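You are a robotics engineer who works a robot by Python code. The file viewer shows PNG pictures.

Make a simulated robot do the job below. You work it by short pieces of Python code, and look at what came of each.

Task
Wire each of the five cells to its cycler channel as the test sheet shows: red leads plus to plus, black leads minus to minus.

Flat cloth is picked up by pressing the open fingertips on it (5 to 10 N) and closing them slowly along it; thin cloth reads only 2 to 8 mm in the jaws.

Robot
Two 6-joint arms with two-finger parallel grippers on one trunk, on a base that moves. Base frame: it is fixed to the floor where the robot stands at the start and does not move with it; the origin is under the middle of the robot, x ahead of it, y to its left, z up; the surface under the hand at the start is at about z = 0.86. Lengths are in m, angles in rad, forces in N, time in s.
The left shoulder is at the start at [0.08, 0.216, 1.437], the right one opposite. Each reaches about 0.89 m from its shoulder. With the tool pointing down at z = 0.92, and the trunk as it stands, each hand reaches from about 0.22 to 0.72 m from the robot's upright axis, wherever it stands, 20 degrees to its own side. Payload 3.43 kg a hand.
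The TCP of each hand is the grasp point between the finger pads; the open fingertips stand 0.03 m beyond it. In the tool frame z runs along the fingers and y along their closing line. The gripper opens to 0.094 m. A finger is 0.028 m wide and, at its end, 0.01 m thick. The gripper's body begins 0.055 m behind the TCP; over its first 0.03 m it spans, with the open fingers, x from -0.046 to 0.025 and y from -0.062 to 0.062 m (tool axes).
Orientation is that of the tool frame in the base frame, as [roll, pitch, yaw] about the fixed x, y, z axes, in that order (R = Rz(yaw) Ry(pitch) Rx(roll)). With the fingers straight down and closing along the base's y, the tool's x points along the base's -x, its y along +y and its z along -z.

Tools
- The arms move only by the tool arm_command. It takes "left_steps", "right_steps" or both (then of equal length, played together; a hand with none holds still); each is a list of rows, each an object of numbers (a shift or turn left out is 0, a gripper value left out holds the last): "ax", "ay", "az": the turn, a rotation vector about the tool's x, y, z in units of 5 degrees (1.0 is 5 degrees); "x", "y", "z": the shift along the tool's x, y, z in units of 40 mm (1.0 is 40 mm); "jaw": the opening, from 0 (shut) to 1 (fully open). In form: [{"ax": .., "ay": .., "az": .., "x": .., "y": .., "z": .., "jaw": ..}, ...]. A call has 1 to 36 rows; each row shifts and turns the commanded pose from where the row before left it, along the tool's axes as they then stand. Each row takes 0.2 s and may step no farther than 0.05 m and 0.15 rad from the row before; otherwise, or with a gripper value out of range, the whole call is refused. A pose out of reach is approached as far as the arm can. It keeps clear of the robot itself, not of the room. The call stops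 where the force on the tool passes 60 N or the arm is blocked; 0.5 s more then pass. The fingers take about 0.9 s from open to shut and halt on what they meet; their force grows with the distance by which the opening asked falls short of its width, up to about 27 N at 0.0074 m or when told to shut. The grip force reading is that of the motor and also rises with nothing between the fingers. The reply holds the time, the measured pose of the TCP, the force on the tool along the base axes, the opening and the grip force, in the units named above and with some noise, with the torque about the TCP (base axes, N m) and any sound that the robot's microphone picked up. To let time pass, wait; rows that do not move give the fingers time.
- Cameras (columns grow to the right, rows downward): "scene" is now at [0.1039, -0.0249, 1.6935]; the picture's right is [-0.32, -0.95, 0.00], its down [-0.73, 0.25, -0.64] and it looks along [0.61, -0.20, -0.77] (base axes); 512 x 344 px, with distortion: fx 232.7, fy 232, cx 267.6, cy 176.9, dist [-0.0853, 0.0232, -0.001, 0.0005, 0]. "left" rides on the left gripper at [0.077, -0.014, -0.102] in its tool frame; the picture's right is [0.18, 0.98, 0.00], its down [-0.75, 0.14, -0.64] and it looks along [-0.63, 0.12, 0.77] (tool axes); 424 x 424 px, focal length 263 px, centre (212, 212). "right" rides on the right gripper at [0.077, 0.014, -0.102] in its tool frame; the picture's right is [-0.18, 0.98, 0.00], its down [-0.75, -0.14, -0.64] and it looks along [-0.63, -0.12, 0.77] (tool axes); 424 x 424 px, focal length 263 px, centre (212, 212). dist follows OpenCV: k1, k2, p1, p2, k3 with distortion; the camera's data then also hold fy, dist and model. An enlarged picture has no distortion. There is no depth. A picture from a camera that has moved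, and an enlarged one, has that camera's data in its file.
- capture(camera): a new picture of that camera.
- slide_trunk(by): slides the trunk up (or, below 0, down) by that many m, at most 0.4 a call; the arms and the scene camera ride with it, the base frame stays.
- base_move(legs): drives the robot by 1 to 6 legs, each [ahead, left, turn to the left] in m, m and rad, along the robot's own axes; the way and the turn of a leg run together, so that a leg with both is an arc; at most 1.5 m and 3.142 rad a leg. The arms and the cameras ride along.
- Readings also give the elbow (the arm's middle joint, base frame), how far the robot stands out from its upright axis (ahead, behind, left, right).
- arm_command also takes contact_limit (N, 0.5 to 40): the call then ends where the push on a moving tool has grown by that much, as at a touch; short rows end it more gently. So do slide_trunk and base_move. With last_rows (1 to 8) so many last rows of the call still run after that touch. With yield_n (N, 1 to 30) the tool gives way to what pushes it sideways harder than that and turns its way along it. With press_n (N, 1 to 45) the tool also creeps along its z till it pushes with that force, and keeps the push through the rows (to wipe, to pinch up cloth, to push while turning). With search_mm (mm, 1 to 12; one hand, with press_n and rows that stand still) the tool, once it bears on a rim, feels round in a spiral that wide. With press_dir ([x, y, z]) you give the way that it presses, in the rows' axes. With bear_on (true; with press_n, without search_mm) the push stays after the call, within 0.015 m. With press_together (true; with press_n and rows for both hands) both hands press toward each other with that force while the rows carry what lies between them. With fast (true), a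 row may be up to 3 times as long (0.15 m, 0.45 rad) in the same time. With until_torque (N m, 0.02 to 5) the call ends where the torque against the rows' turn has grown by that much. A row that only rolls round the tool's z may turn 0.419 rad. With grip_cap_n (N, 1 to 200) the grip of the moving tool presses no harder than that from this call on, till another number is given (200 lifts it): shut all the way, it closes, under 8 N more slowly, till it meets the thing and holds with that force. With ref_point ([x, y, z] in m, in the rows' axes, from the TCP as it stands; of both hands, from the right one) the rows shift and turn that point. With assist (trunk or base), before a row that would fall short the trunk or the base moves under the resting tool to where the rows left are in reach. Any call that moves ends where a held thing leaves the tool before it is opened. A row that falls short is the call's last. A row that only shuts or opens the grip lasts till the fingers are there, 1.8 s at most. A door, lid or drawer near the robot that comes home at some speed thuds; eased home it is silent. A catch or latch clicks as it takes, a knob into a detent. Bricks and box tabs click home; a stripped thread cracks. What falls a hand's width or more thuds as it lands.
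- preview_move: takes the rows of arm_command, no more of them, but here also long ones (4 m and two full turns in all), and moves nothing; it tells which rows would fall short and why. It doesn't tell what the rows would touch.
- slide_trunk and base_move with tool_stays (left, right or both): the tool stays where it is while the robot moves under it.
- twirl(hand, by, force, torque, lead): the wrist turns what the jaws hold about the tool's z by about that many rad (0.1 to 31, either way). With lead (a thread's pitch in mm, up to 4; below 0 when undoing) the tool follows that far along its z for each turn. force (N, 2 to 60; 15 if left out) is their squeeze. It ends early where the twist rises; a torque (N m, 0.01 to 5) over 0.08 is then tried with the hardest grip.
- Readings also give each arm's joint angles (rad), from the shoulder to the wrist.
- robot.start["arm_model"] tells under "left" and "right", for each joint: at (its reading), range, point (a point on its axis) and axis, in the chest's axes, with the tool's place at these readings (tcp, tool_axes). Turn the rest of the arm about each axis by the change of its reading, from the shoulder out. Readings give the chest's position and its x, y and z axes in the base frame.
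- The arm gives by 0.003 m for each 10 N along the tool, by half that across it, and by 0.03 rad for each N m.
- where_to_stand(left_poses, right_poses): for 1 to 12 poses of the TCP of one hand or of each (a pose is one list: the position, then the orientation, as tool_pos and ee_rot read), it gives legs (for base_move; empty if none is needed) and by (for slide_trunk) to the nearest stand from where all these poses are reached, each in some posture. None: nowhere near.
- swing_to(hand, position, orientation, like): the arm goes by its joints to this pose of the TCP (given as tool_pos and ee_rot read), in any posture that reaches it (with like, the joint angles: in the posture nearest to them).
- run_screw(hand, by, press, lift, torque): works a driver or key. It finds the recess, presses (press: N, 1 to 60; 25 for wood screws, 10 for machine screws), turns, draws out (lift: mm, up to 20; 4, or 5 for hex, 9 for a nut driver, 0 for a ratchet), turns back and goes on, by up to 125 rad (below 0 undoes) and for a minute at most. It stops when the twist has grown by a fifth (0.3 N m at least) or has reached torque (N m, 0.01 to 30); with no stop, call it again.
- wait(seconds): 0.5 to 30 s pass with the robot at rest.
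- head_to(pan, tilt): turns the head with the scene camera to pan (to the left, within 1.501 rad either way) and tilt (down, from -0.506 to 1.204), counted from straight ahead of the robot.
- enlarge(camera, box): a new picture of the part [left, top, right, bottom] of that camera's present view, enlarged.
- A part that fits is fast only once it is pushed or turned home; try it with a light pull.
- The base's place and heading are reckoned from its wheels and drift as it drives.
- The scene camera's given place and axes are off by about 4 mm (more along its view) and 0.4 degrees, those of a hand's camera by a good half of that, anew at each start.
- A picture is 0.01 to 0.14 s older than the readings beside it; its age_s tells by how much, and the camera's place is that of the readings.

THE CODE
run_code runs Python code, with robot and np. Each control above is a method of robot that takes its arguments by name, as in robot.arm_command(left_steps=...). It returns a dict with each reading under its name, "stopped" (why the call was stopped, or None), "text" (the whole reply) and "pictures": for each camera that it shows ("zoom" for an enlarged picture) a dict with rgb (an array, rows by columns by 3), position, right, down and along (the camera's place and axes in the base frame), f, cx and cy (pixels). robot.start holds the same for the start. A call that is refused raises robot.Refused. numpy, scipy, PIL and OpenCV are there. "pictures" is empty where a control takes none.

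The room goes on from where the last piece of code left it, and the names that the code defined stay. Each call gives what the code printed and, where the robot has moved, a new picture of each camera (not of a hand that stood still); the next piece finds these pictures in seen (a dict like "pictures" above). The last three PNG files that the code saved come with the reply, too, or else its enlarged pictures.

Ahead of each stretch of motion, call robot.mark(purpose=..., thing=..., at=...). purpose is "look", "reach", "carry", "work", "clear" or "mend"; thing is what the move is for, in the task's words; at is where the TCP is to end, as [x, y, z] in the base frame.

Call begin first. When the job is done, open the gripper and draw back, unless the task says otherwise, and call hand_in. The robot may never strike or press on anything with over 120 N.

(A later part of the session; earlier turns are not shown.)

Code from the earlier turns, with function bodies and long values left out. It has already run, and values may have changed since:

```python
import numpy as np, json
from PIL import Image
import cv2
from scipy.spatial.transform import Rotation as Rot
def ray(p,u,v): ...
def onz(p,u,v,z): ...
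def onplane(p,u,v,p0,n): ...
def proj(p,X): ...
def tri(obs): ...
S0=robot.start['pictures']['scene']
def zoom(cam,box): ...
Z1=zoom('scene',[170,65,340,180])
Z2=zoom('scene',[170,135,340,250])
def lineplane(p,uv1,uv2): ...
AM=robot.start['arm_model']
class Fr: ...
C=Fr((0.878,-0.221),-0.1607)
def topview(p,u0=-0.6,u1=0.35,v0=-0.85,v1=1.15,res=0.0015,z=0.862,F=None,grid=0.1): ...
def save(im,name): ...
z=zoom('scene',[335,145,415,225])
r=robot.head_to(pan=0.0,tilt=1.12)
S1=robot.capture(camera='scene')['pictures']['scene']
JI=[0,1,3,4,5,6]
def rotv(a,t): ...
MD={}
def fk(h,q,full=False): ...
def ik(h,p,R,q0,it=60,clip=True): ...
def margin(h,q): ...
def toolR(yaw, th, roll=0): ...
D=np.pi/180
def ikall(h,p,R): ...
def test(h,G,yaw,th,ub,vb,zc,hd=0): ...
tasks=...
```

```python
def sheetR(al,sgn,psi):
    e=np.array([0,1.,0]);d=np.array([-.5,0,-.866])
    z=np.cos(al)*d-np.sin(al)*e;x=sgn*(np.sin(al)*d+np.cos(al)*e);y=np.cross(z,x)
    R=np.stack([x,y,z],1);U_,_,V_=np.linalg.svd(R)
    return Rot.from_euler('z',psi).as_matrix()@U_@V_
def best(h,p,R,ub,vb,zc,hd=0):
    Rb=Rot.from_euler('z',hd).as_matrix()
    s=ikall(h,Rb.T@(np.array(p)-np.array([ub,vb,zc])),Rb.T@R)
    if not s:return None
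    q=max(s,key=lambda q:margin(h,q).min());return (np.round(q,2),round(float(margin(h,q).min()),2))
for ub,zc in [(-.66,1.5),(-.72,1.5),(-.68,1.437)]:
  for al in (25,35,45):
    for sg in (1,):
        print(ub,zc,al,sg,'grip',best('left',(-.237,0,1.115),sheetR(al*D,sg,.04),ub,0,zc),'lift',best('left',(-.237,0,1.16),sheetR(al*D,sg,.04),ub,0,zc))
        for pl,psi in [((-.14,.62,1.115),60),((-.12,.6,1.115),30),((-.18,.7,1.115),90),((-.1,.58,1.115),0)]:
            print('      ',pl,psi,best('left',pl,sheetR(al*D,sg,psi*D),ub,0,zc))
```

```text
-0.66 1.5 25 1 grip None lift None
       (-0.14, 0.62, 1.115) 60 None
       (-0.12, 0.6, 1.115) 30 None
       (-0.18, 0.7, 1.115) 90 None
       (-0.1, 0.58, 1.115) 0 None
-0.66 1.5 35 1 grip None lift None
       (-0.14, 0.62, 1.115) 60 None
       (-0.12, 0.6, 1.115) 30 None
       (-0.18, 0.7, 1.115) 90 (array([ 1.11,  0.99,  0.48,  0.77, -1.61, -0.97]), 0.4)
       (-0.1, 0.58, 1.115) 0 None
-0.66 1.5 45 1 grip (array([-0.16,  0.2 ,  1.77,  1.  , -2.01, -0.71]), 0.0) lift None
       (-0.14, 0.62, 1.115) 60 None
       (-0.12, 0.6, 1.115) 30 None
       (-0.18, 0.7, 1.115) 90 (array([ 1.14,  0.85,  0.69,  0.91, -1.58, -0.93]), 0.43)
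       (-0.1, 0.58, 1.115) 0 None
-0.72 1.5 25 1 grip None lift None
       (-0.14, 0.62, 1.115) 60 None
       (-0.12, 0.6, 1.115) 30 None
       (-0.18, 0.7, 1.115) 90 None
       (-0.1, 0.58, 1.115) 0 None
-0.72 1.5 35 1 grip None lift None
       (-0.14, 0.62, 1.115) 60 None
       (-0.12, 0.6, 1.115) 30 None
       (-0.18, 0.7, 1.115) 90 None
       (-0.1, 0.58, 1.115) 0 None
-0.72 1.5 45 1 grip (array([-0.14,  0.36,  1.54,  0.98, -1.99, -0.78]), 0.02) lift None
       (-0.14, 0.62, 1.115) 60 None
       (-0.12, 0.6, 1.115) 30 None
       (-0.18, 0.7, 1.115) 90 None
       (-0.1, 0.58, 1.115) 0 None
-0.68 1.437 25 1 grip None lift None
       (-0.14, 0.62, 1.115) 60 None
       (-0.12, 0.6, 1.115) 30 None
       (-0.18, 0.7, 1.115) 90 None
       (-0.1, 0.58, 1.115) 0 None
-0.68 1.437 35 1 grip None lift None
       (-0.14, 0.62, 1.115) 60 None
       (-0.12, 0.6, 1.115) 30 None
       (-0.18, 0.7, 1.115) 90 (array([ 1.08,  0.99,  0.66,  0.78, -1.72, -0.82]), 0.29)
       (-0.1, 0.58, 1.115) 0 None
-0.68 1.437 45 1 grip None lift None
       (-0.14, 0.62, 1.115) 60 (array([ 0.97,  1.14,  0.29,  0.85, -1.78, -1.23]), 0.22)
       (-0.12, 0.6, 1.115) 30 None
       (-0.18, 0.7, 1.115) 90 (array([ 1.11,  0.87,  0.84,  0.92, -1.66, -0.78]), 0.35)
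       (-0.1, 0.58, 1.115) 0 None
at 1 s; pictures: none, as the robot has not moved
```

```python
for ub,vb,hd in [(-.70,.11,.16),(-.68,.15,0),(-.68,.2,0),(-.72,.2,0),(-.70,.25,0)]:
  zc=1.505
  for al in (30,40):
    for sg in (1,-1):
        print((ub,vb,hd),al,sg,'grip',best('left',(-.237,0,1.115),sheetR(al*D,sg,.04),ub,vb,zc,hd),'lift',best('left',(-.237,0,1.16),sheetR(al*D,sg,.04),ub,vb,zc,hd))
        if sg==1:
          for pl,psi in [((-.1,.58,1.115),60),((-.14,.7,1.115),90),((-.08,.58,1.115),45)]:
            print('      ',pl,psi,best('left',pl,sheetR(al*D,sg,psi*D),ub,vb,zc,hd))
```

```text
(-0.7, 0.11, 0.16) 30 1 grip (array([-0.59,  0.6 ,  1.21,  0.75, -1.92, -0.73]), 0.09) lift (array([-0.59,  0.63,  1.31,  0.79, -2.  , -0.64]), 0.0)
       (-0.1, 0.58, 1.115) 60 (array([ 0.47,  0.96,  0.54,  0.69, -1.71, -0.98]), 0.3)
       (-0.14, 0.7, 1.115) 90 (array([ 0.67,  0.84,  0.78,  0.72, -1.59, -0.66]), 0.42)
       (-0.08, 0.58, 1.115) 45 None
(-0.7, 0.11, 0.16) 30 -1 grip (array([-0.59,  0.6 ,  1.21,  0.75, -1.92,  2.41]), 0.09) lift (array([-0.59,  0.63,  1.31,  0.78, -2.  ,  2.5 ]), 0.0)
(-0.7, 0.11, 0.16) 40 1 grip (array([-0.55,  0.53,  1.29,  0.87, -1.81, -0.73]), 0.19) lift (array([-0.55,  0.55,  1.39,  0.9 , -1.89, -0.62]), 0.12)
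       (-0.1, 0.58, 1.115) 60 (array([ 0.51,  0.84,  0.72,  0.84, -1.68, -0.95]), 0.32)
       (-0.14, 0.7, 1.115) 90 (array([ 0.7 ,  0.72,  0.95,  0.83, -1.51, -0.65]), 0.5)
       (-0.08, 0.58, 1.115) 45 None
(-0.7, 0.11, 0.16) 40 -1 grip (array([-0.55,  0.53,  1.29,  0.87, -1.81,  2.42]), 0.19) lift (array([-0.55,  0.55,  1.39,  0.9 , -1.89,  2.52]), 0.12)
(-0.68, 0.15, 0) 30 1 grip (array([-0.53,  0.49,  1.4 ,  0.77, -1.91, -0.6 ]), 0.1) lift (array([-0.53,  0.53,  1.48,  0.8 , -1.99, -0.51]), 0.01)
       (-0.1, 0.58, 1.115) 60 (array([ 0.64,  0.66,  1.11,  0.74, -1.93, -0.81]), 0.08)
       (-0.14, 0.7, 1.115) 90 (array([ 0.87,  0.61,  1.21,  0.74, -1.76, -0.56]), 0.25)
       (-0.08, 0.58, 1.115) 45 (array([ 0.6 ,  0.87,  0.72,  0.66, -1.93, -1.11]), 0.08)
(-0.68, 0.15, 0) 30 -1 grip (array([-0.53,  0.49,  1.4 ,  0.77, -1.91,  2.54]), 0.1) lift (array([-0.53,  0.53,  1.48,  0.8 , -1.99,  2.63]), 0.01)
(-0.68, 0.15, 0) 40 1 grip (array([-0.49,  0.42,  1.47,  0.87, -1.78, -0.61]), 0.22) lift (array([-0.49,  0.45,  1.56,  0.9 , -1.86, -0.51]), 0.14)
       (-0.1, 0.58, 1.115) 60 (array([ 0.69,  0.59,  1.19,  0.87, -1.84, -0.8 ]), 0.17)
       (-0.14, 0.7, 1.115) 90 (array([ 0.9 ,  0.51,  1.31,  0.84, -1.64, -0.56]), 0.37)
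       (-0.08, 0.58, 1.115) 45 (array([ 0.64,  0.8 ,  0.8 ,  0.81, -1.88, -1.09]), 0.12)
(-0.68, 0.15, 0) 40 -1 grip (array([-0.49,  0.42,  1.47,  0.87, -1.78,  2.53]), 0.22) lift (array([-0.49,  0.45,  1.56,  0.9 , -1.86,  2.63]), 0.14)
(-0.68, 0.2, 0) 30 1 grip (array([-0.61,  0.58,  1.26,  0.75, -1.81, -0.59]), 0.19) lift (array([-0.61,  0.6 ,  1.35,  0.77, -1.9 , -0.5 ]), 0.1)
       (-0.1, 0.58, 1.115) 60 (array([ 0.57,  0.57,  1.28,  0.76, -1.93, -0.71]), 0.08)
       (-0.14, 0.7, 1.115) 90 (array([ 0.81,  0.49,  1.4 ,  0.74, -1.78, -0.46]), 0.23)
       (-0.08, 0.58, 1.115) 45 (array([ 0.53,  0.74,  0.96,  0.7 , -1.97, -0.98]), 0.04)
(-0.68, 0.2, 0) 30 -1 grip (array([-0.61,  0.58,  1.26,  0.75, -1.81,  2.56]), 0.19) lift (array([-0.61,  0.6 ,  1.35,  0.77, -1.9 ,  2.64]), 0.11)
(-0.68, 0.2, 0) 40 1 grip (array([-0.57,  0.49,  1.35,  0.85, -1.69, -0.59]), 0.31) lift (array([-0.57,  0.52,  1.45,  0.87, -1.77, -0.49]), 0.23)
       (-0.1, 0.58, 1.115) 60 (array([ 0.61,  0.49,  1.35,  0.88, -1.82, -0.7 ]), 0.19)
       (-0.14, 0.7, 1.115) 90 (array([ 0.83,  0.4 ,  1.49,  0.83, -1.64, -0.47]), 0.37)
       (-0.08, 0.58, 1.115) 45 (array([ 0.58,  0.68,  1.03,  0.85, -1.9 , -0.96]), 0.1)
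(-0.68, 0.2, 0) 40 -1 grip (array([-0.57,  0.49,  1.35,  0.85, -1.69,  2.55]), 0.31) lift (array([-0.57,  0.52,  1.45,  0.87, -1.77,  2.65]), 0.23)
(-0.72, 0.2, 0) 30 1 grip (array([-0.57,  0.69,  1.06,  0.74, -1.78, -0.68]), 0.23) lift (array([-0.57,  0.71,  1.17,  0.76, -1.87, -0.59]), 0.14)
       (-0.1, 0.58, 1.115) 60 (array([ 0.53,  0.68,  1.08,  0.74, -1.84, -0.74]), 0.17)
       (-0.14, 0.7, 1.115) 90 (array([ 0.75,  0.58,  1.26,  0.73, -1.7 , -0.46]), 0.31)
       (-0.08, 0.58, 1.115) 45 (array([ 0.5 ,  0.92,  0.63,  0.67, -1.83, -1.06]), 0.18)
(-0.72, 0.2, 0) 30 -1 grip (array([-0.57,  0.69,  1.06,  0.74, -1.78,  2.47]), 0.23) lift (array([-0.57,  0.71,  1.17,  0.76, -1.87,  2.55]), 0.14)
(-0.72, 0.2, 0) 40 1 grip (array([-0.53,  0.6 ,  1.17,  0.85, -1.67, -0.67]), 0.33) lift (array([-0.53,  0.62,  1.27,  0.86, -1.76, -0.57]), 0.25)
       (-0.1, 0.58, 1.115) 60 (array([ 0.57,  0.6 ,  1.17,  0.86, -1.74, -0.73]), 0.26)
       (-0.14, 0.7, 1.115) 90 (array([ 0.78,  0.48,  1.36,  0.81, -1.57, -0.47]), 0.44)
       (-0.08, 0.58, 1.115) 45 (array([ 0.54,  0.82,  0.75,  0.82, -1.79, -1.03]), 0.22)
(-0.72, 0.2, 0) 40 -1 grip (array([-0.53,  0.6 ,  1.17,  0.85, -1.67,  2.47]), 0.33) lift (array([-0.53,  0.62,  1.27,  0.86, -1.76,  2.57]), 0.25)
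(-0.7, 0.25, 0) 30 1 grip (array([-0.66,  0.74,  0.98,  0.73, -1.69, -0.63]), 0.32) lift (array([-0.66,  0.75,  1.09,  0.74, -1.78, -0.55]), 0.22)
       (-0.1, 0.58, 1.115) 60 (array([ 0.47,  0.54,  1.32,  0.76, -1.88, -0.62]), 0.13)
       (-0.14, 0.7, 1.115) 90 (array([ 0.71,  0.44,  1.49,  0.73, -1.74, -0.37]), 0.27)
       (-0.08, 0.58, 1.115) 45 (array([ 0.44,  0.72,  1.  ,  0.72, -1.93, -0.89]), 0.08)
(-0.7, 0.25, 0) 30 -1 grip (array([-0.66,  0.74,  0.97,  0.73, -1.69,  2.51]), 0.32) lift (array([-0.66,  0.75,  1.09,  0.74, -1.78,  2.59]), 0.22)
(-0.7, 0.25, 0) 40 1 grip (array([-0.63,  0.63,  1.1 ,  0.84, -1.58, -0.63]), 0.42) lift (array([-0.63,  0.65,  1.21,  0.84, -1.67, -0.53]), 0.34)
       (-0.1, 0.58, 1.115) 60 (array([ 0.51,  0.46,  1.39,  0.87, -1.76, -0.62]), 0.25)
       (-0.14, 0.7, 1.115) 90 (array([ 0.73,  0.34,  1.58,  0.8 , -1.59, -0.38]), 0.42)
       (-0.08, 0.58, 1.115) 45 (array([ 0.48,  0.65,  1.08,  0.86, -1.85, -0.88]), 0.16)
(-0.7, 0.25, 0) 40 -1 grip (array([-0.63,  0.63,  1.1 ,  0.84, -1.58,  2.51]), 0.42) lift (array([-0.63,  0.65,  1.21,  0.84, -1.67,  2.61]), 0.34)
at 1 s; pictures: none, as the robot has not moved
```

```python
from scipy.spatial.transform import Slerp
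ST=dict(r)
def upd(r):
    for k,v in r.items():
        if k not in('pictures',): ST[k]=v
    return r
def pose(h): return np.array(ST[h+'_tool_pos'],float),Rot.from_euler('xyz',ST[h+'_ee_rot']).as_matrix()
def jq(h): return np.array(ST[h+'_joint angles'])[JI]
def chest(): return np.array(ST['chest position']),np.array(ST['chest axes']).T
def brief(h):
    p,R=pose(h)
    print(h,'t',ST['time_s'],'stopped',ST['stopped'],'| C',C.l(p),'F',np.array(ST[h+'_force'])@C.R,'T',np.array(ST[h+'_wrist_torque'])@C.R,'gap',ST[h+'_finger_gap'],'grip',ST[h+'_gripper_force'],'q',jq(h),'chest z',ST['chest position'][2])
    for l in ST['text'].split('\n'):
        if not any(l.startswith(k) for k in('time_s','left_','right_','trunk travel','robot x','stands out','chest ','head pan')): print('   >',l)
def mkpath(start,wps,win=2.0):
    # wps: (p,R,v[,w]) v = m per row, w = rad per row
    P=[start[0]];Q=[Rot.from_matrix(start[1])];T=[0.]
    for w in wps:
        p,R,v=w[0],Rot.from_matrix(w[1]),w[2];wm=w[3] if len(w)>3 else 0.13
        T.append(T[-1]+max(np.linalg.norm(p-P[-1])/v,(Q[-1].inv()*R).magnitude()/wm,1e-3));P.append(np.array(p,float));Q.append(R)
    T=np.array(T);P=np.array(P);sl=Slerp(T,Rot.concatenate(Q))
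    n=int(np.ceil(T[-1]+win));out=[]
    for i in range(1,n+1):
        t=i*(T[-1]+win)/n
        ts=np.clip(np.linspace(t-win,t,21),0,T[-1])
        out.append((np.array([np.interp(ts,T,P[:,k]).mean() for k in range(3)]),sl(ts).mean().as_matrix()))
    return out,(T+win/2)*n/(T[-1]+win)
def torows(start,path,jaws=None):
    p,R=start;rows=[]
    for i,(p2,R2) in enumerate(path):
        s=R.T@(p2-p)/0.04;a=Rot.from_matrix(R.T@R2).as_rotvec()/(5*D)
        row=dict(x=s[0],y=s[1],z=s[2],ax=a[0],ay=a[1],az=a[2]);row={k:round(float(v),5) for k,v in row.items()}
        if jaws and i in jaws: row['jaw']=float(jaws[i])
        rows.append(row);p,R=p2,R2
    return rows
def check(h,path,q=None,ch=None,verbose=True):
    q=jq(h) if q is None else q;cp,cR=ch or chest();qs=[];es=[]
    for p,R in path:
        q,e=ik(h,cR.T@(p-cp),cR.T@R,q);qs.append(q);es.append(e)
    qs=np.array(qs);mg=np.array([margin(h,q) for q in qs])
    if verbose:print(h,'rows',len(path),'max err %.4f'%max(es),'min margins',mg.min(0).round(2),'max dq',np.abs(np.diff(qs,axis=0)).max().round(2) if len(qs)>1 else 0,'end q',qs[-1].round(2))
    return qs,np.array(es)
def fkw(h,q,ch=None):
    cp,cR=ch or chest();p,R=fk(h,q);return cp+cR@p,cR@R
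def jpath(h,q1,n=8,q0=None,ch=None):
    q0=jq(h) if q0 is None else q0
    return [fkw(h,q0+(q1-q0)*t,ch) for t in np.linspace(0,1,n+1)[1:]]
stL=(-.675,.135,0.)
zc=1.49
Rg=sheetR(42*D,1,.04)
for nm,p,R in [('grip',(-.237,0,1.118),Rg),('lift',(-.237,0,1.155),Rg),('pre',np.array((-.237,0,1.118))-.08*Rg[:,2],Rg),('place',(-.08,.655,1.118),sheetR(42*D,1,85*D)),('mid',(-.25,.3,1.155),sheetR(42*D,1,35*D)),('mid2',(-.2,.5,1.155),sheetR(42*D,1,65*D))]:
    print(nm,best('left',p,R,stL[0],stL[1],zc))
for nm,G,yaw in [('A+',(-.02,.24,.897),0),('B-',(-.02,.09,.897),0),('Lfront',(-.415,.27,.868),-100*D),('Lmid',(-.31,.27,.868),-150*D),('2+',(-.07,.13,1.092),0),('4-',(-.02,-.13,1.092),0)]:
    print(nm,test('left',G,yaw,28*D,stL[0],stL[1],zc))
p,R=pose('left');print(fkw('left',jq('left')),p)
rows=[dict(x=1,ay=1.5,az=1),dict(x=1,ay=1)]
print(robot.preview_move(left_steps=rows)['text'])
```

```text
grip (array([-0.46,  0.38,  1.57,  0.91, -1.82, -0.57]), 0.19)
lift (array([-0.46,  0.41,  1.64,  0.93, -1.88, -0.49]), 0.13)
pre (array([-0.33,  0.44,  1.64,  0.98, -1.99, -0.53]), 0.02)
place (array([ 0.79,  0.59,  1.22,  0.85, -1.59, -0.56]), 0.42)
mid None
mid2 (array([ 0.74,  0.24,  1.9 ,  0.99, -2.  , -0.46]), 0.0)
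A+ [-0.2322  0.3827  1.0819 -0.1295 -0.9913  0.2769]
B- [-0.5079  0.6143  0.6944 -0.2967 -0.896   0.6454]
Lfront [ 0.1213 -0.4103  1.8613  0.4659 -1.6015 -1.8879]
Lmid [-0.0726  0.0781  1.409   0.2812 -1.8899 -2.5116]
2+ [-0.4854  0.4061  1.6671 -0.2212 -1.6324  0.4219]
4- None
(array([0.4892, 0.0266, 1.0003]), array([[-1.    , -0.0002, -0.0008],
       [-0.0002,  1.    ,  0.0004],
       [ 0.0008,  0.0004, -1.    ]])) [0.487  0.0259 1.0004]
left hand would fall short: row 1, 2 (row 1: joint 5 at its end (1 is at the shoulder); short by 0.039 m and 0.157 rad; no clear posture reaches the last pose from here; it does with the base -0.212 m ahead and -0.212 to the left; it does with the tool turned by [-0.052, -0.524, 0.0] rad about the base axes; with assist the robot looks for a place from which the rows are in reach)
at 1 s; pictures: scene
```

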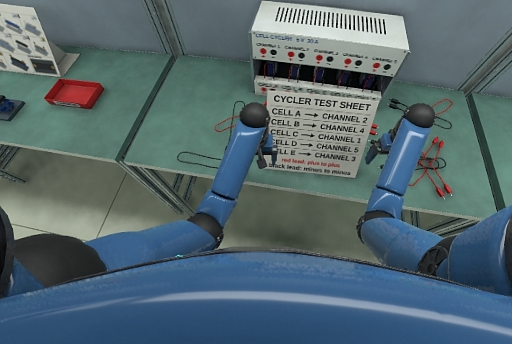

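```python
def ikc(h,p,R,st,zc,q0,clip=False):
    Rb=Rot.from_euler('z',st[2]).as_matrix()
    return ik(h,Rb.T@(np.array(p)-np.array([st[0],st[1],zc])),Rb.T@R,q0,clip=clip)
q0=np.array([-0.46,0.38,1.57,0.91,-1.82,-0.57])
for st in [(-.69,.135,0),(-.71,.135,0)]:
  print(st)
  for T in [(-.237,0),(-.225,.1),(-.215,.2),(-.215,.3),(-.2,.4),(-.15,.5),(-.1,.6)]:
    s=''
    for psi in (0,20,40,60,80,100):
        q,e=ikc('left',(T[0],T[1],1.15),sheetR(42*D,1,psi*D),st,1.505,q0)
        s+=' %6.2f'%(margin('left',q).min() if e<1e-3 else -9)
    print('  ',T,s)
```

```text
(-0.69, 0.135, 0)
   (-0.237, 0)    0.14   0.34   0.55   0.55   0.52   0.58
   (-0.225, 0.1)   -0.03   0.17   0.39   0.43   0.37   0.38
   (-0.215, 0.2)   -0.20   0.00   0.22   0.40   0.30   0.26
   (-0.215, 0.3)   -0.35  -0.16   0.04   0.27   0.29   0.22
   (-0.2, 0.4)   -0.45  -0.28  -0.09   0.12   0.35   0.30
   (-0.15, 0.5)   -0.36  -0.26  -0.10   0.09   0.30   0.51
   (-0.1, 0.6)   -9.00  -9.00   0.04   0.15   0.33   0.52
(-0.71, 0.135, 0)
   (-0.237, 0)    0.15   0.35   0.55   0.60   0.57   0.62
   (-0.225, 0.1)   -0.02   0.18   0.39   0.49   0.42   0.43
   (-0.215, 0.2)   -0.18   0.02   0.23   0.45   0.35   0.31
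   (-0.215, 0.3)   -0.33  -0.14   0.06   0.28   0.35   0.27
   (-0.2, 0.4)   -0.41  -0.25  -0.06   0.15   0.37   0.35
   (-0.15, 0.5)   -0.28  -0.21  -0.06   0.12   0.33   0.53
   (-0.1, 0.6)   -9.00  -9.00   0.14   0.20   0.37   0.56
at 1 s; pictures: none, as the robot has not moved
```

```python
def armpts(h,q):
    p,R,pts,axs=fk(h,q,True)
    sh,el,wr=pts[1],pts[2],pts[4]
    fa=pts[3];d=(wr-fa)/np.linalg.norm(wr-fa);f0=wr-d*0.318
    L=[np.linspace(sh,el,12),np.linspace(f0,wr,16),np.linspace(el,f0,2)]
    return np.vstack(L)
def sheetpts(T,psi):
    Rz=Rot.from_euler('z',psi).as_matrix()
    a,b=np.meshgrid(np.linspace(-.178,.178,19),np.linspace(0,.3,16))
    return np.array(T)+(a.reshape(-1,1)*[0,1,0]+b.reshape(-1,1)*[-.5,0,-.866])@Rz.T
from scipy.spatial.distance import cdist
st=(-.70,.135,0)
for T in [(-.237,0),(-.225,.1),(-.215,.2),(-.2,.3),(-.18,.4),(-.14,.5),(-.1,.6),(-.08,.65)]:
    s=''
    for psi in (0,20,40,50,60,70,80,90):
        q,e=ikc('left',(T[0],T[1],1.15),sheetR(42*D,1,psi*D),st,1.505,q0)
        A=armpts('left',q)+[st[0],st[1],1.505]
        s+=' %5.2f/%.3f'%(margin('left',q).min() if e<1e-3 else -9,cdist(A,sheetpts((T[0],T[1],1.155),psi*D)).min())
    print('  ',T,s)
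```

```text
(-0.237, 0)   0.14/0.086  0.35/0.081  0.55/0.097  0.62/0.109  0.57/0.122  0.55/0.133  0.55/0.142  0.56/0.147
   (-0.225, 0.1)  -0.03/0.085  0.18/0.073  0.39/0.080  0.50/0.091  0.46/0.105  0.42/0.119  0.39/0.131  0.39/0.141
   (-0.215, 0.2)  -0.19/0.085  0.01/0.074  0.22/0.068  0.34/0.074  0.43/0.085  0.37/0.099  0.32/0.114  0.30/0.128
   (-0.2, 0.3)  -0.32/0.089 -0.14/0.081  0.07/0.069  0.17/0.067  0.29/0.070  0.40/0.080  0.36/0.093  0.31/0.108
   (-0.18, 0.4)  -0.39/0.098 -0.23/0.091 -0.05/0.080  0.05/0.073  0.16/0.069  0.27/0.071  0.38/0.078  0.44/0.090
   (-0.14, 0.5)  -0.28/0.124 -0.21/0.111 -0.06/0.099  0.03/0.092  0.12/0.083  0.22/0.078  0.33/0.079  0.43/0.085
   (-0.1, 0.6)  -9.00/0.151 -9.00/0.145  0.08/0.129  0.11/0.118  0.17/0.108  0.26/0.099  0.35/0.093  0.44/0.093
   (-0.08, 0.65)  -9.00/0.162 -9.00/0.151 -9.00/0.144 -9.00/0.139  0.28/0.128  0.32/0.115  0.39/0.106  0.48/0.103
at 1 s; pictures: none, as the robot has not moved
```

```python
stL=(-.695,.135,0.);zc=1.50
Rg=sheetR(42*D,1,.04)
qL,e=ikc('left',(-.235,.045,1.215),sheetR(42*D,1,12*D),stL,zc,q0);print(qL,e,margin('left',qL))
qR=np.array([.95,.3,1.6,0,-1.45,.45])
def jrows(h,q1,n,jaws=None):
    q0_=jq(h);s=pose(h);p0,R0_=fkw(h,q0_)
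    t=np.linspace(0,1,n+1)[1:];t=0.5*t+0.5*(3*t**2-2*t**3)
    path=[]
    for ti in t:
        p,R=fkw(h,q0_+(q1-q0_)*ti);path.append((p+(s[0]-p0),R))
    return torows(s,path,jaws),path
def maxstep(rows): return max(np.linalg.norm([r['x'],r['y'],r['z']])*.04 for r in rows),max(np.linalg.norm([r['ax'],r['ay'],r['az']])*5*D for r in rows)
lr,lp=jrows('left',qL,12);rr,rp=jrows('right',qR,12)
print(maxstep(lr),maxstep(rr))
SP=sheetpts((-.237,0,1.124),.04)
for p,R in lp: print(C.l(p),cdist([C.l(p+.03*R[:,2])],SP).min().round(3))
print(robot.preview_move(left_steps=lr,right_steps=rr)['text'])
```

```text
[-0.3503  0.4127  1.8122  0.9599 -1.9388 -0.3026] 9.343165264046206e-07 [1.5172 1.5646 0.7535 1.9024 0.0684 2.6994]
(np.float64(0.020984900739341134), np.float64(0.14864258037438235)) (np.float64(0.028335503606606322), np.float64(0.15174396600516973))
[-0.424   0.1733  1.0047] 0.081
[-0.4223  0.1628  1.0112] 0.084
[-0.4207  0.1506  1.0201] 0.087
[-0.4194  0.1371  1.0313] 0.093
[-0.4188  0.1233  1.0449] 0.1
[-0.419   0.1099  1.0604] 0.11
[-0.4202  0.0976  1.0773] 0.121
[-0.4223  0.0867  1.0948] 0.132
[-0.425   0.0778  1.1121] 0.145
[-0.4281  0.0708  1.128 ] 0.157
[-0.4312  0.0657  1.1417] 0.168
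[-0.4338  0.0623  1.1522] 0.176
every row is in reach
at 1 s; pictures: scene
```

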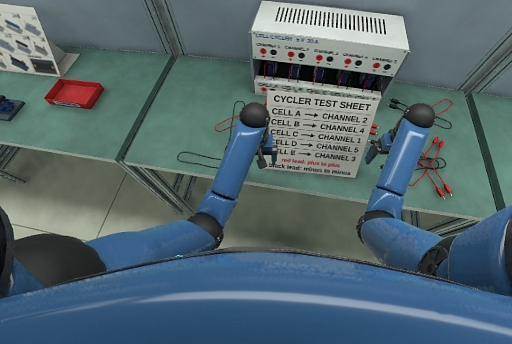

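```python
lr,lp=jrows('left',qL,13);rr,rp=jrows('right',qR,13)
robot.mark(purpose='reach',thing='test sheet, which blocks the cell sockets',at=[float(x) for x in C.w((-.237,0,1.118))])
upd(robot.arm_command(left_steps=lr,right_steps=rr));brief('left');brief('right')
print(lp[-1][0]-pose('left')[0],rp[-1][0]-pose('right')[0],Rot.from_matrix(lp[-1][1]@pose('left')[1].T).as_rotvec(),Rot.from_matrix(rp[-1][1]@pose('right')[1].T).as_rotvec())
upd(robot.slide_trunk(by=1.50-ST['chest position'][2]));brief('left');print(ST['text'])
S2=robot.capture(camera='scene')['pictures']['scene']
save(topview(S2,v0=-.8,v1=.8,res=.0012),'a.png')
```

```text
left t 4.3 stopped None | C [-0.4328  0.0633  1.1525] F [ 0.0187  0.5096 -0.1   ] T [ 0.0115 -0.0083 -0.02  ] gap 0.0939 grip 0.0 q [-0.351  0.412  1.812  0.96  -1.937 -0.307] chest z 1.4372
   > left joints allow a turn about the tool's z of: [2.618, -3.316]
   > right joints allow a turn about the tool's z of: [2.443, -3.316]
right t 4.3 stopped None | C [-0.4054 -0.5073  0.9838] F [0.5443 0.3921 0.4   ] T [0.0248 0.0344 0.02  ] gap 0.0941 grip 0.1 q [ 0.949  0.3    1.6    0.002 -1.452  0.456] chest z 1.4372
   > left joints allow a turn about the tool's z of: [2.618, -3.316]
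   > right joints allow a turn about the tool's z of: [2.443, -3.316]
[-0.0011 -0.0008 -0.0003] [-0.0002 -0.0013  0.0003] [0.0015 0.0032 0.0012] [-0.002   0.0049  0.002 ]
left t 5.6 stopped None | C [-0.4341  0.0622  1.2136] F [-0.064   0.3948 -1.1   ] T [ 0.0478  0.0179 -0.01  ] gap 0.0939 grip 0.0 q [-0.351  0.412  1.813  0.958 -1.937 -0.305] chest z 1.499
time_s: 5.6
left_tool_pos: [0.4595, -0.0901, 1.2136]
left_ee_rot: [-2.483, 0.621, 2.203]
left_force: [0.0, 0.4, -1.1]
left_wrist_torque: [0.05, 0.01, -0.01]
left_finger_gap: 0.0939
left_gripper_force: 0.0
left_joint angles: [-0.351, 0.412, 0.0, 1.813, 0.958, -1.937, -0.305]
left_elbow: [0.2478, 0.1528, 1.1819]
right_tool_pos: [0.3978, -0.6565, 1.0462]
right_ee_rot: [2.931, 0.4, 1.695]
right_force: [0.1, 0.3, 0.8]
right_wrist_torque: [0.01, 0.02, -0.02]
right_finger_gap: 0.0941
right_gripper_force: 0.0
right_joint angles: [0.948, 0.298, 0.0, 1.6, 0.002, -1.45, 0.454]
right_elbow: [0.1623, -0.3325, 1.1654]
trunk travel left (down, up): [-0.831, 0.009]
robot x, y, heading: [-0.0015, 0.0019, -0.004]
stands out: [0.567, 0.332, 0.305, 0.691]
chest position: [-0.0006, 0.0005, 1.499]
chest axes: [[1.0, 0.0, -0.0001], [0.0, 1.0, 0.0001], [0.0001, -0.0001, 1.0]]
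head pan, tilt: [-0.002, 1.121]
at 6 s; pictures: scene, right, left, a.png
```

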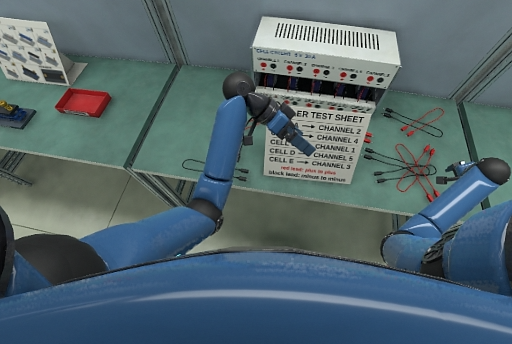

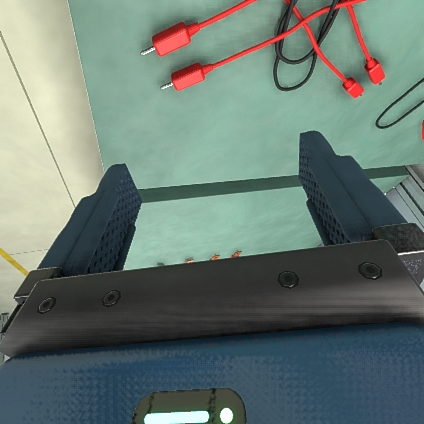

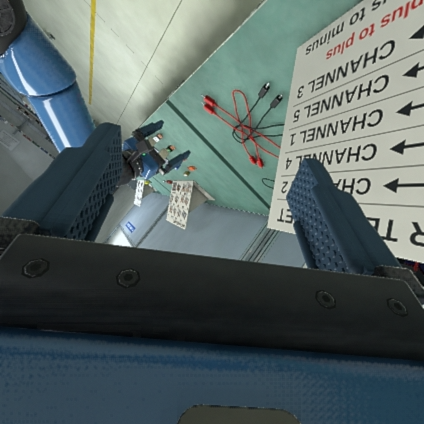

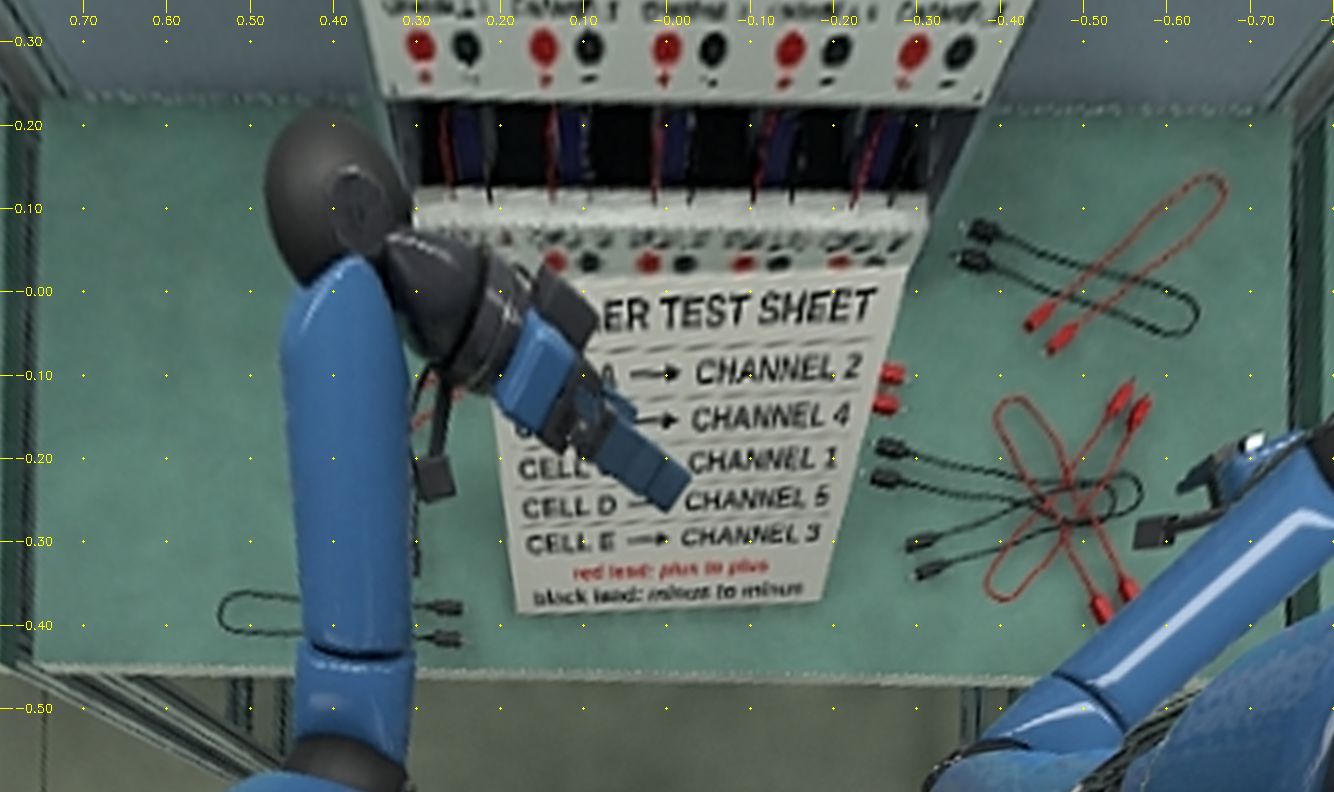

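```python
Z4=zoom('scene',[360,130,450,200]);save(cv2.resize(Z4['rgb'],None,fx=2,fy=2,interpolation=cv2.INTER_CUBIC),'a.png')
Z5=zoom('scene',[375,90,455,150]);save(cv2.resize(Z5['rgb'],None,fx=2,fy=2,interpolation=cv2.INTER_CUBIC),'b.png')
Z6=zoom('scene',[245,30,405,140])
L2=robot.capture(camera='left')['pictures']['left'];R2=robot.capture(camera='right')['pictures']['right']
def leg(st):
    x,y,hd=ST['robot x, y, heading'];t=C.w((st[0],st[1],0));th=C.yaw+st[2]-hd
    d=Rot.from_euler('z',-hd).apply(t-[x,y,0])[:2]
    if abs(th)>1e-4:
        V=np.array([[np.sin(th),-(1-np.cos(th))],[1-np.cos(th),np.sin(th)]])/th;d=np.linalg.solve(V,d)
    return [float(d[0]),float(d[1]),float(th)]
def stance():
    x,y,hd=ST['robot x, y, heading'];return np.r_[C.l((x,y,0))[:2],hd-C.yaw]
print(leg(stL))
upd(robot.base_move(legs=[leg(stL)]));brief('left');print(stance(),ST['stands out'])
S3=robot.capture(camera='scene')['pictures']['scene']
save(topview(S3,v0=-.8,v1=.8,res=.0012),'c.png')
```

```text
[0.21277075555778077, 0.039223887187541905, -0.1567]
left t 8.7 stopped None | C [-0.2289  0.0432  1.2127] F [0.0534 0.9204 0.    ] T [ 0.0016 -0.0099  0.02  ] gap 0.0939 grip 0.3 q [-0.351  0.412  1.813  0.958 -1.937 -0.304] chest z 1.4987
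[-0.6918  0.1324 -0.0053] [0.568, 0.402, 0.331, 0.691]
at 9 s; pictures: scene, right, left, a.png, b.png, c.png
```

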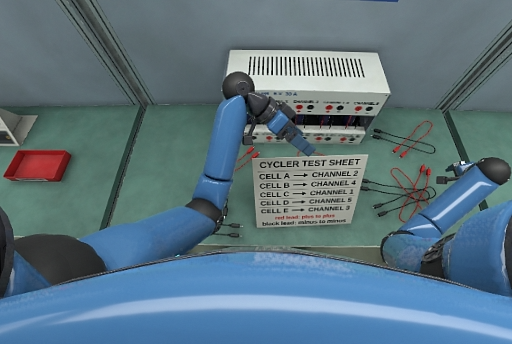

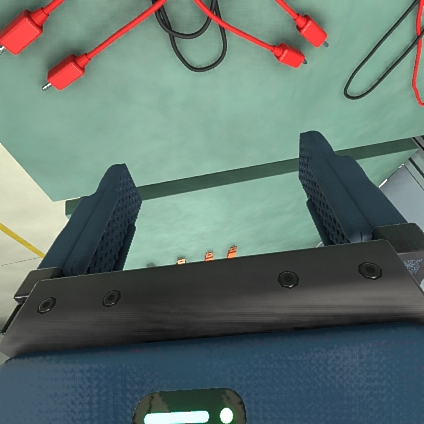

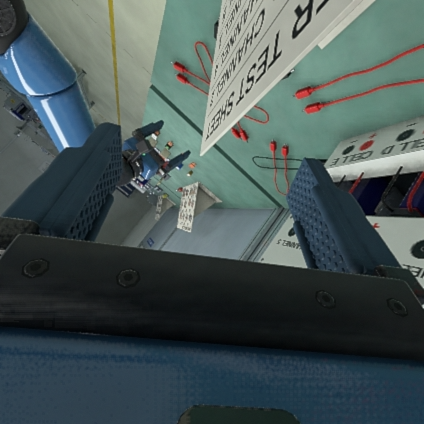

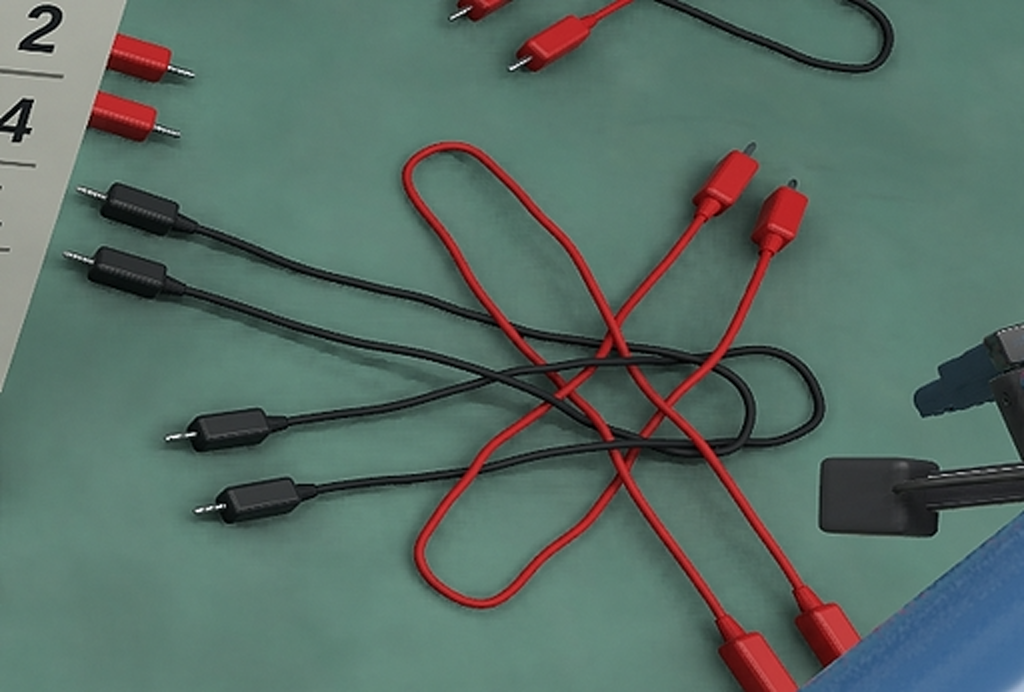

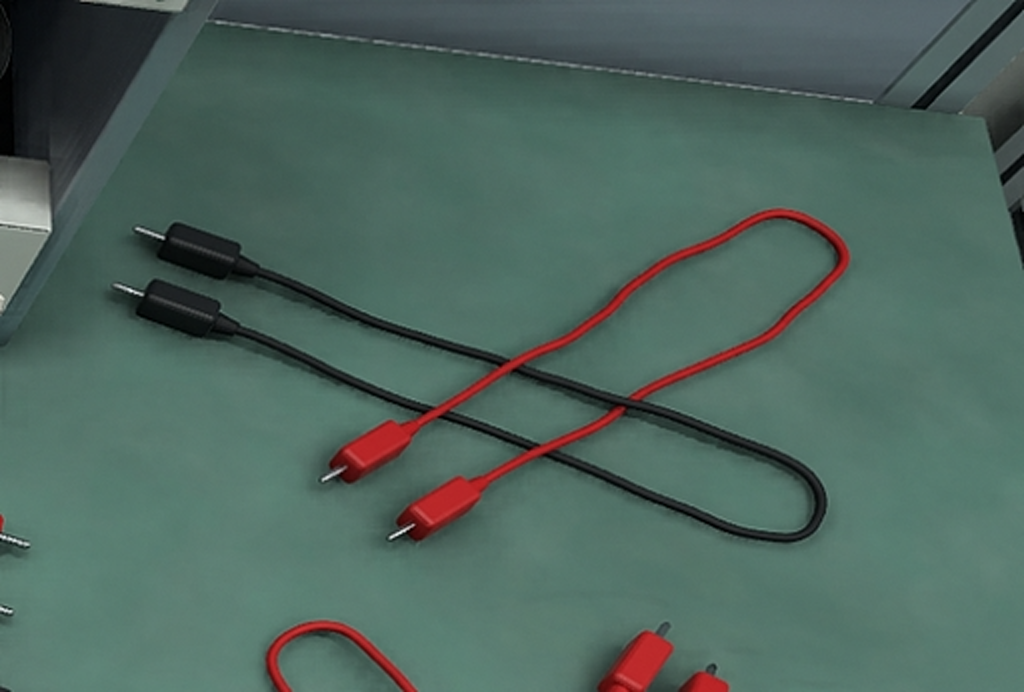

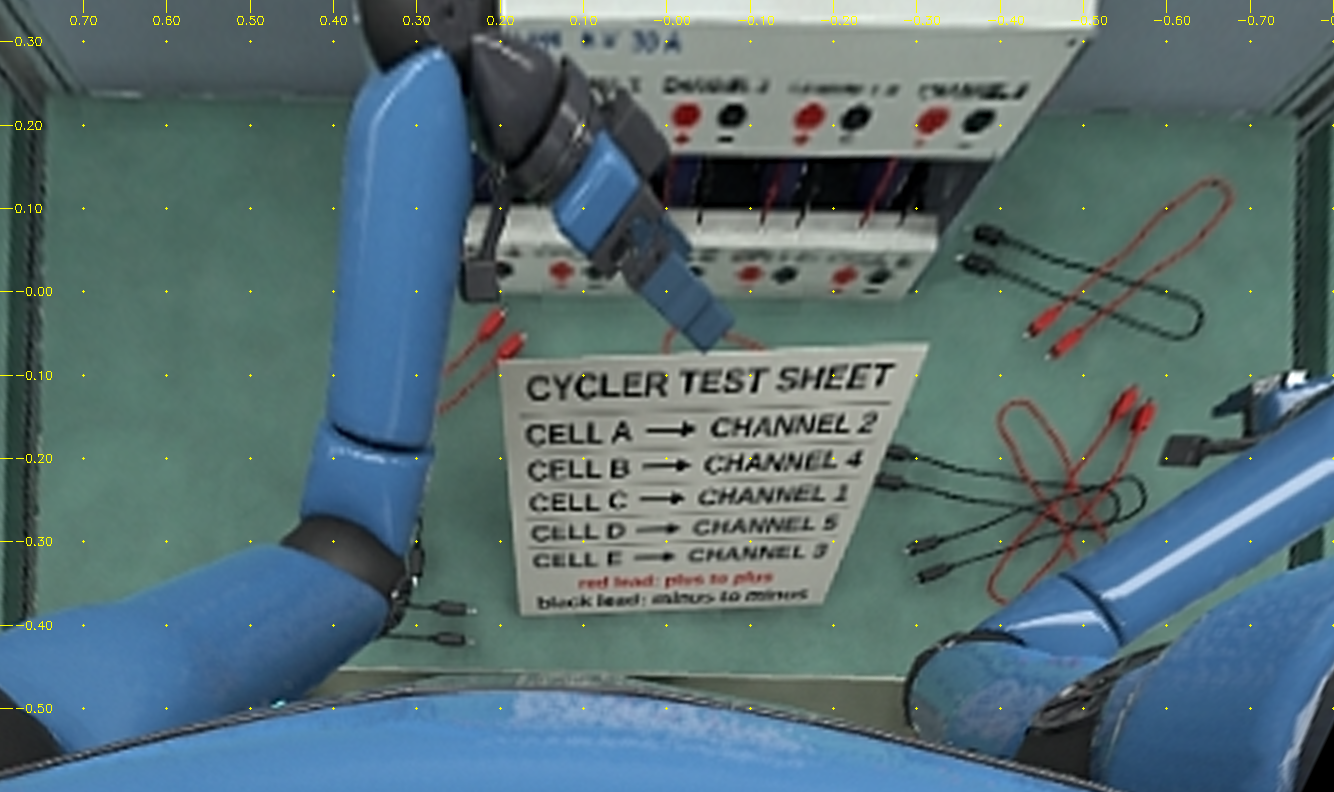

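```python
Z7=zoom('scene',[240,135,380,235]);save(cv2.resize(Z7['rgb'],None,fx=2,fy=2,interpolation=cv2.INTER_CUBIC),'a.png')
L3=robot.capture(camera='left')['pictures']['left']
save(cv2.resize(L3['rgb'],None,fx=2,fy=2,interpolation=cv2.INTER_CUBIC),'b.png')
Z8=zoom('scene',[235,80,395,160]);save(cv2.resize(Z8['rgb'],None,fx=2,fy=2,interpolation=cv2.INTER_CUBIC),'c.png')
print(Z7['rgb'].shape,Z8['rgb'].shape)
```

```text
(346, 512, 3) (346, 512, 3)
at 9 s; pictures: a.png, b.png, c.png
```

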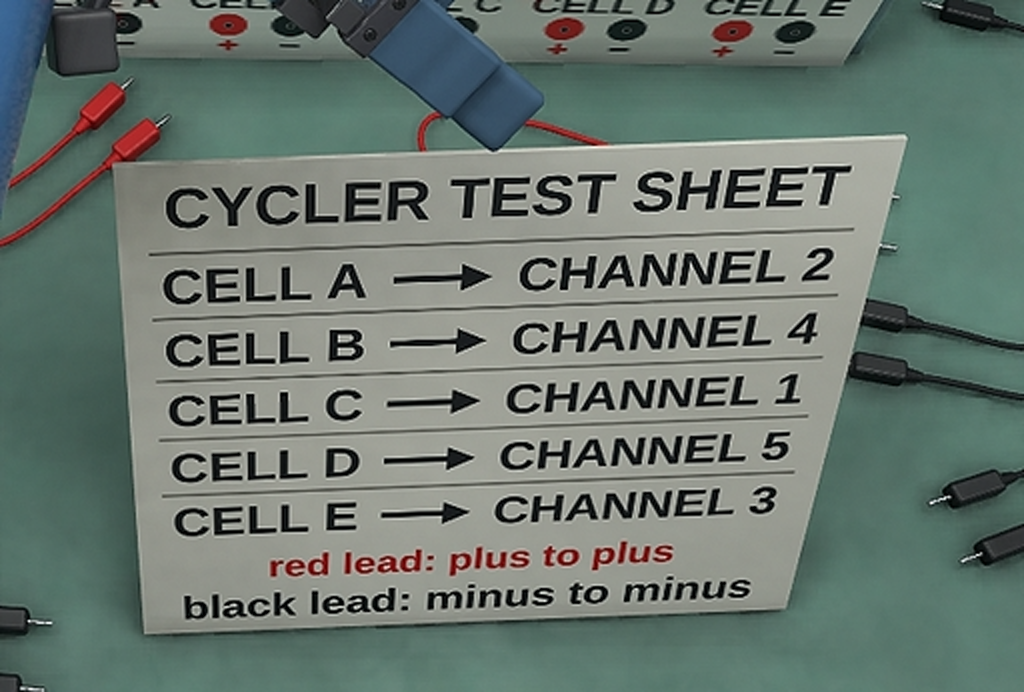

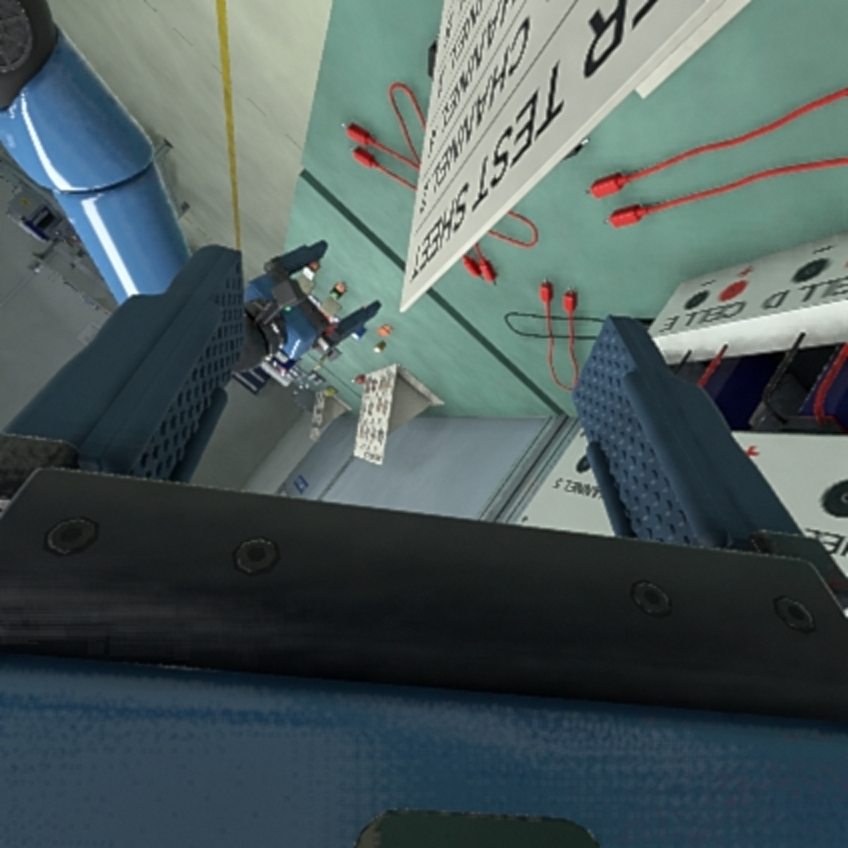

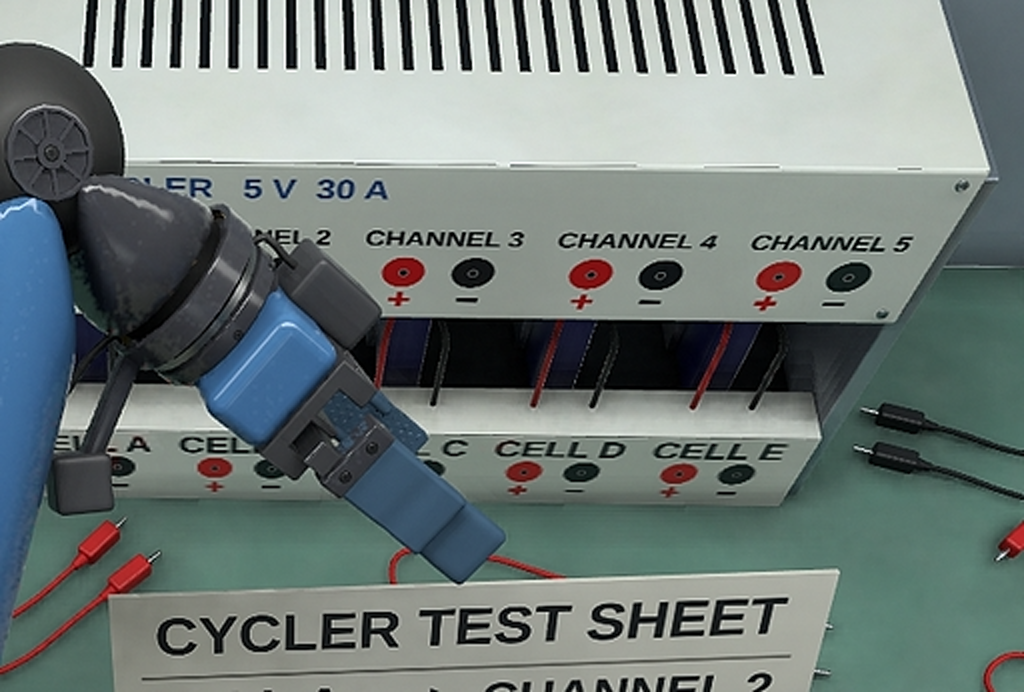

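```python
def T2(*obs):
    X,res=tri([(p,u/2,v/2) for p,u,v in obs]);return C.l(X),res
print('top right',T2((Z7,907,136),(L3,403,310)))
print('top right3',T2((Z7,907,136),(Z2,844,84)))
print('top left',T2((Z7,112,164),(Z2,236,166)))
print('bottom',C.l(onz(Z7,144/2,634/2,.861)),C.l(onz(Z7,786/2,609/2,.861)))
print('E+',T2((Z8,679,473),(L3,733,291)),'E-',T2((Z8,736,474),(L3,697,301)),'D-',T2((Z8,581,472),(L3,811,270)))
print('5-',T2((Z8,849,277),(L3,587,462)), T2((Z8,849,277),(Z1,826,324)))
print('3+',T2((Z8,403,272),(Z1,474,358)))
print('bottom panel',C.l(onz(Z8,779/2,505/2,.86)),C.l(onz(Z8,130/2,498/2,.86)))
```

```text
top right (array([-0.2288, -0.18  ,  1.1257]), [array([-0.7,  3.1]), array([0.5, 2.1])])
top right3 (array([-0.2251, -0.181 ,  1.1244]), [array([-0.9,  0.4]), array([ 0.6, -0.4])])
top left (array([-0.244 ,  0.18  ,  1.1338]), [array([ 0.1, -0. ]), array([-0.1,  0. ])])
bottom [-0.39    0.1748  0.861 ] [-0.3768 -0.1884  0.861 ]
E+ (array([-0.0135, -0.199 ,  0.901 ]), [array([-0.1,  1.8]), array([0.3, 1.4])]) E- (array([-0.0144, -0.2386,  0.9014]), [array([-0.1,  1.6]), array([0.2, 1.1])]) D- (array([-0.0119, -0.1309,  0.9001]), [array([-0.1,  1.8]), array([0.3, 1.6])])
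5- (array([-0.0139, -0.2398,  1.0961]), [array([0.4, 2.1]), array([0.5, 1.3])]) (array([-0.0238, -0.2307,  1.1092]), [array([-1.4,  0.7]), array([ 0.9, -0.7])])
3+ (array([-0.0153,  0.0213,  1.1045]), [array([-1.8,  0.9]), array([ 1.4, -0.8])])
bottom panel [-0.01   -0.2844  0.86  ] [-0.0027  0.1869  0.86  ]
at 9 s; pictures: none, as the robot has not moved
```

```python
def W(p,R): return C.w(p),C.R@R
def run(h,wps,jaws=None,win=2.0,dry=False,**kw):
    s=pose(h);path,tw=mkpath(s,wps,win)
    qs,es=check(h,path)
    J={}
    if jaws:
        for t,j in jaws.items(): J[int(min(len(path)-1,max(0,round(np.interp(t,np.arange(len(tw)),tw))-1)))]=j
    rows=torows(s,path,J);ms=maxstep(rows)
    assert ms[0]<=.05 and ms[1]<=.15,ms
    if dry:
        print(robot.preview_move(**{h+'_steps':rows[:36]})['text']);return path,qs
    assert es.max()<.002,es
    for i in range(0,len(rows),36):
        upd(robot.arm_command(**{h+'_steps':rows[i:i+36]},**kw))
        if ST['stopped']:break
    brief(h);p,R=pose(h);print('   miss',(path[-1][0]-p)@C.R,Rot.from_matrix(path[-1][1]@R.T).as_rotvec()@C.R)
    return path,qs
AL=38*D
Rg=sheetR(AL,1,.038);pg=np.array([-.2345,.009,1.126])
pre=pg+np.array([.018,.016,.036])
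_=run('left',[(*W(pre,sheetR(AL,1,.1)),.025),(*W(pg,Rg),.015)],dry=True)
```

```text
left rows 8 max err 0.0000 min margins [1.43 1.57 0.77 1.91 0.07 2.4 ] max dq 0.09 end q [-0.44  0.44  1.5   0.87 -1.88 -0.6 ]
every row is in reach
at 9 s; pictures: scene
```

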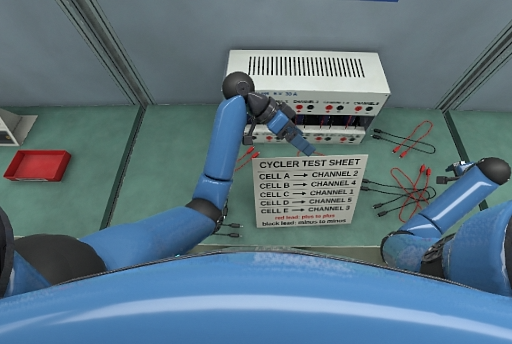

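```python
robot.mark(purpose='reach',thing='test sheet, which blocks the cell sockets',at=[float(x) for x in C.w(pg)])
_=run('left',[(*W(pre,sheetR(AL,1,.1)),.025),(*W(pg,Rg),.015)],jaws={0.3:.5})
Z=zoom('scene',[255,115,345,185]);save(cv2.resize(Z['rgb'],None,fx=2,fy=2,interpolation=cv2.INTER_CUBIC),'a.png')
```

```text
left rows 8 max err 0.0000 min margins [1.43 1.57 0.77 1.91 0.07 2.4 ] max dq 0.09 end q [-0.44  0.44  1.5   0.87 -1.88 -0.6 ]
left t 10.5 stopped None | C [-0.2351  0.0081  1.1268] F [0.7897 0.128  0.2   ] T [ 0.0115 -0.0083  0.02  ] gap 0.0466 grip 0.1 q [-0.438  0.438  1.503  0.869 -1.881 -0.597] chest z 1.5001
   > left joints allow a turn about the tool's z of: [2.269, -3.491]
   miss [ 0.0006  0.0009 -0.0008] [ 0.      0.0016 -0.0024]
at 11 s; pictures: scene, left, a.png
```

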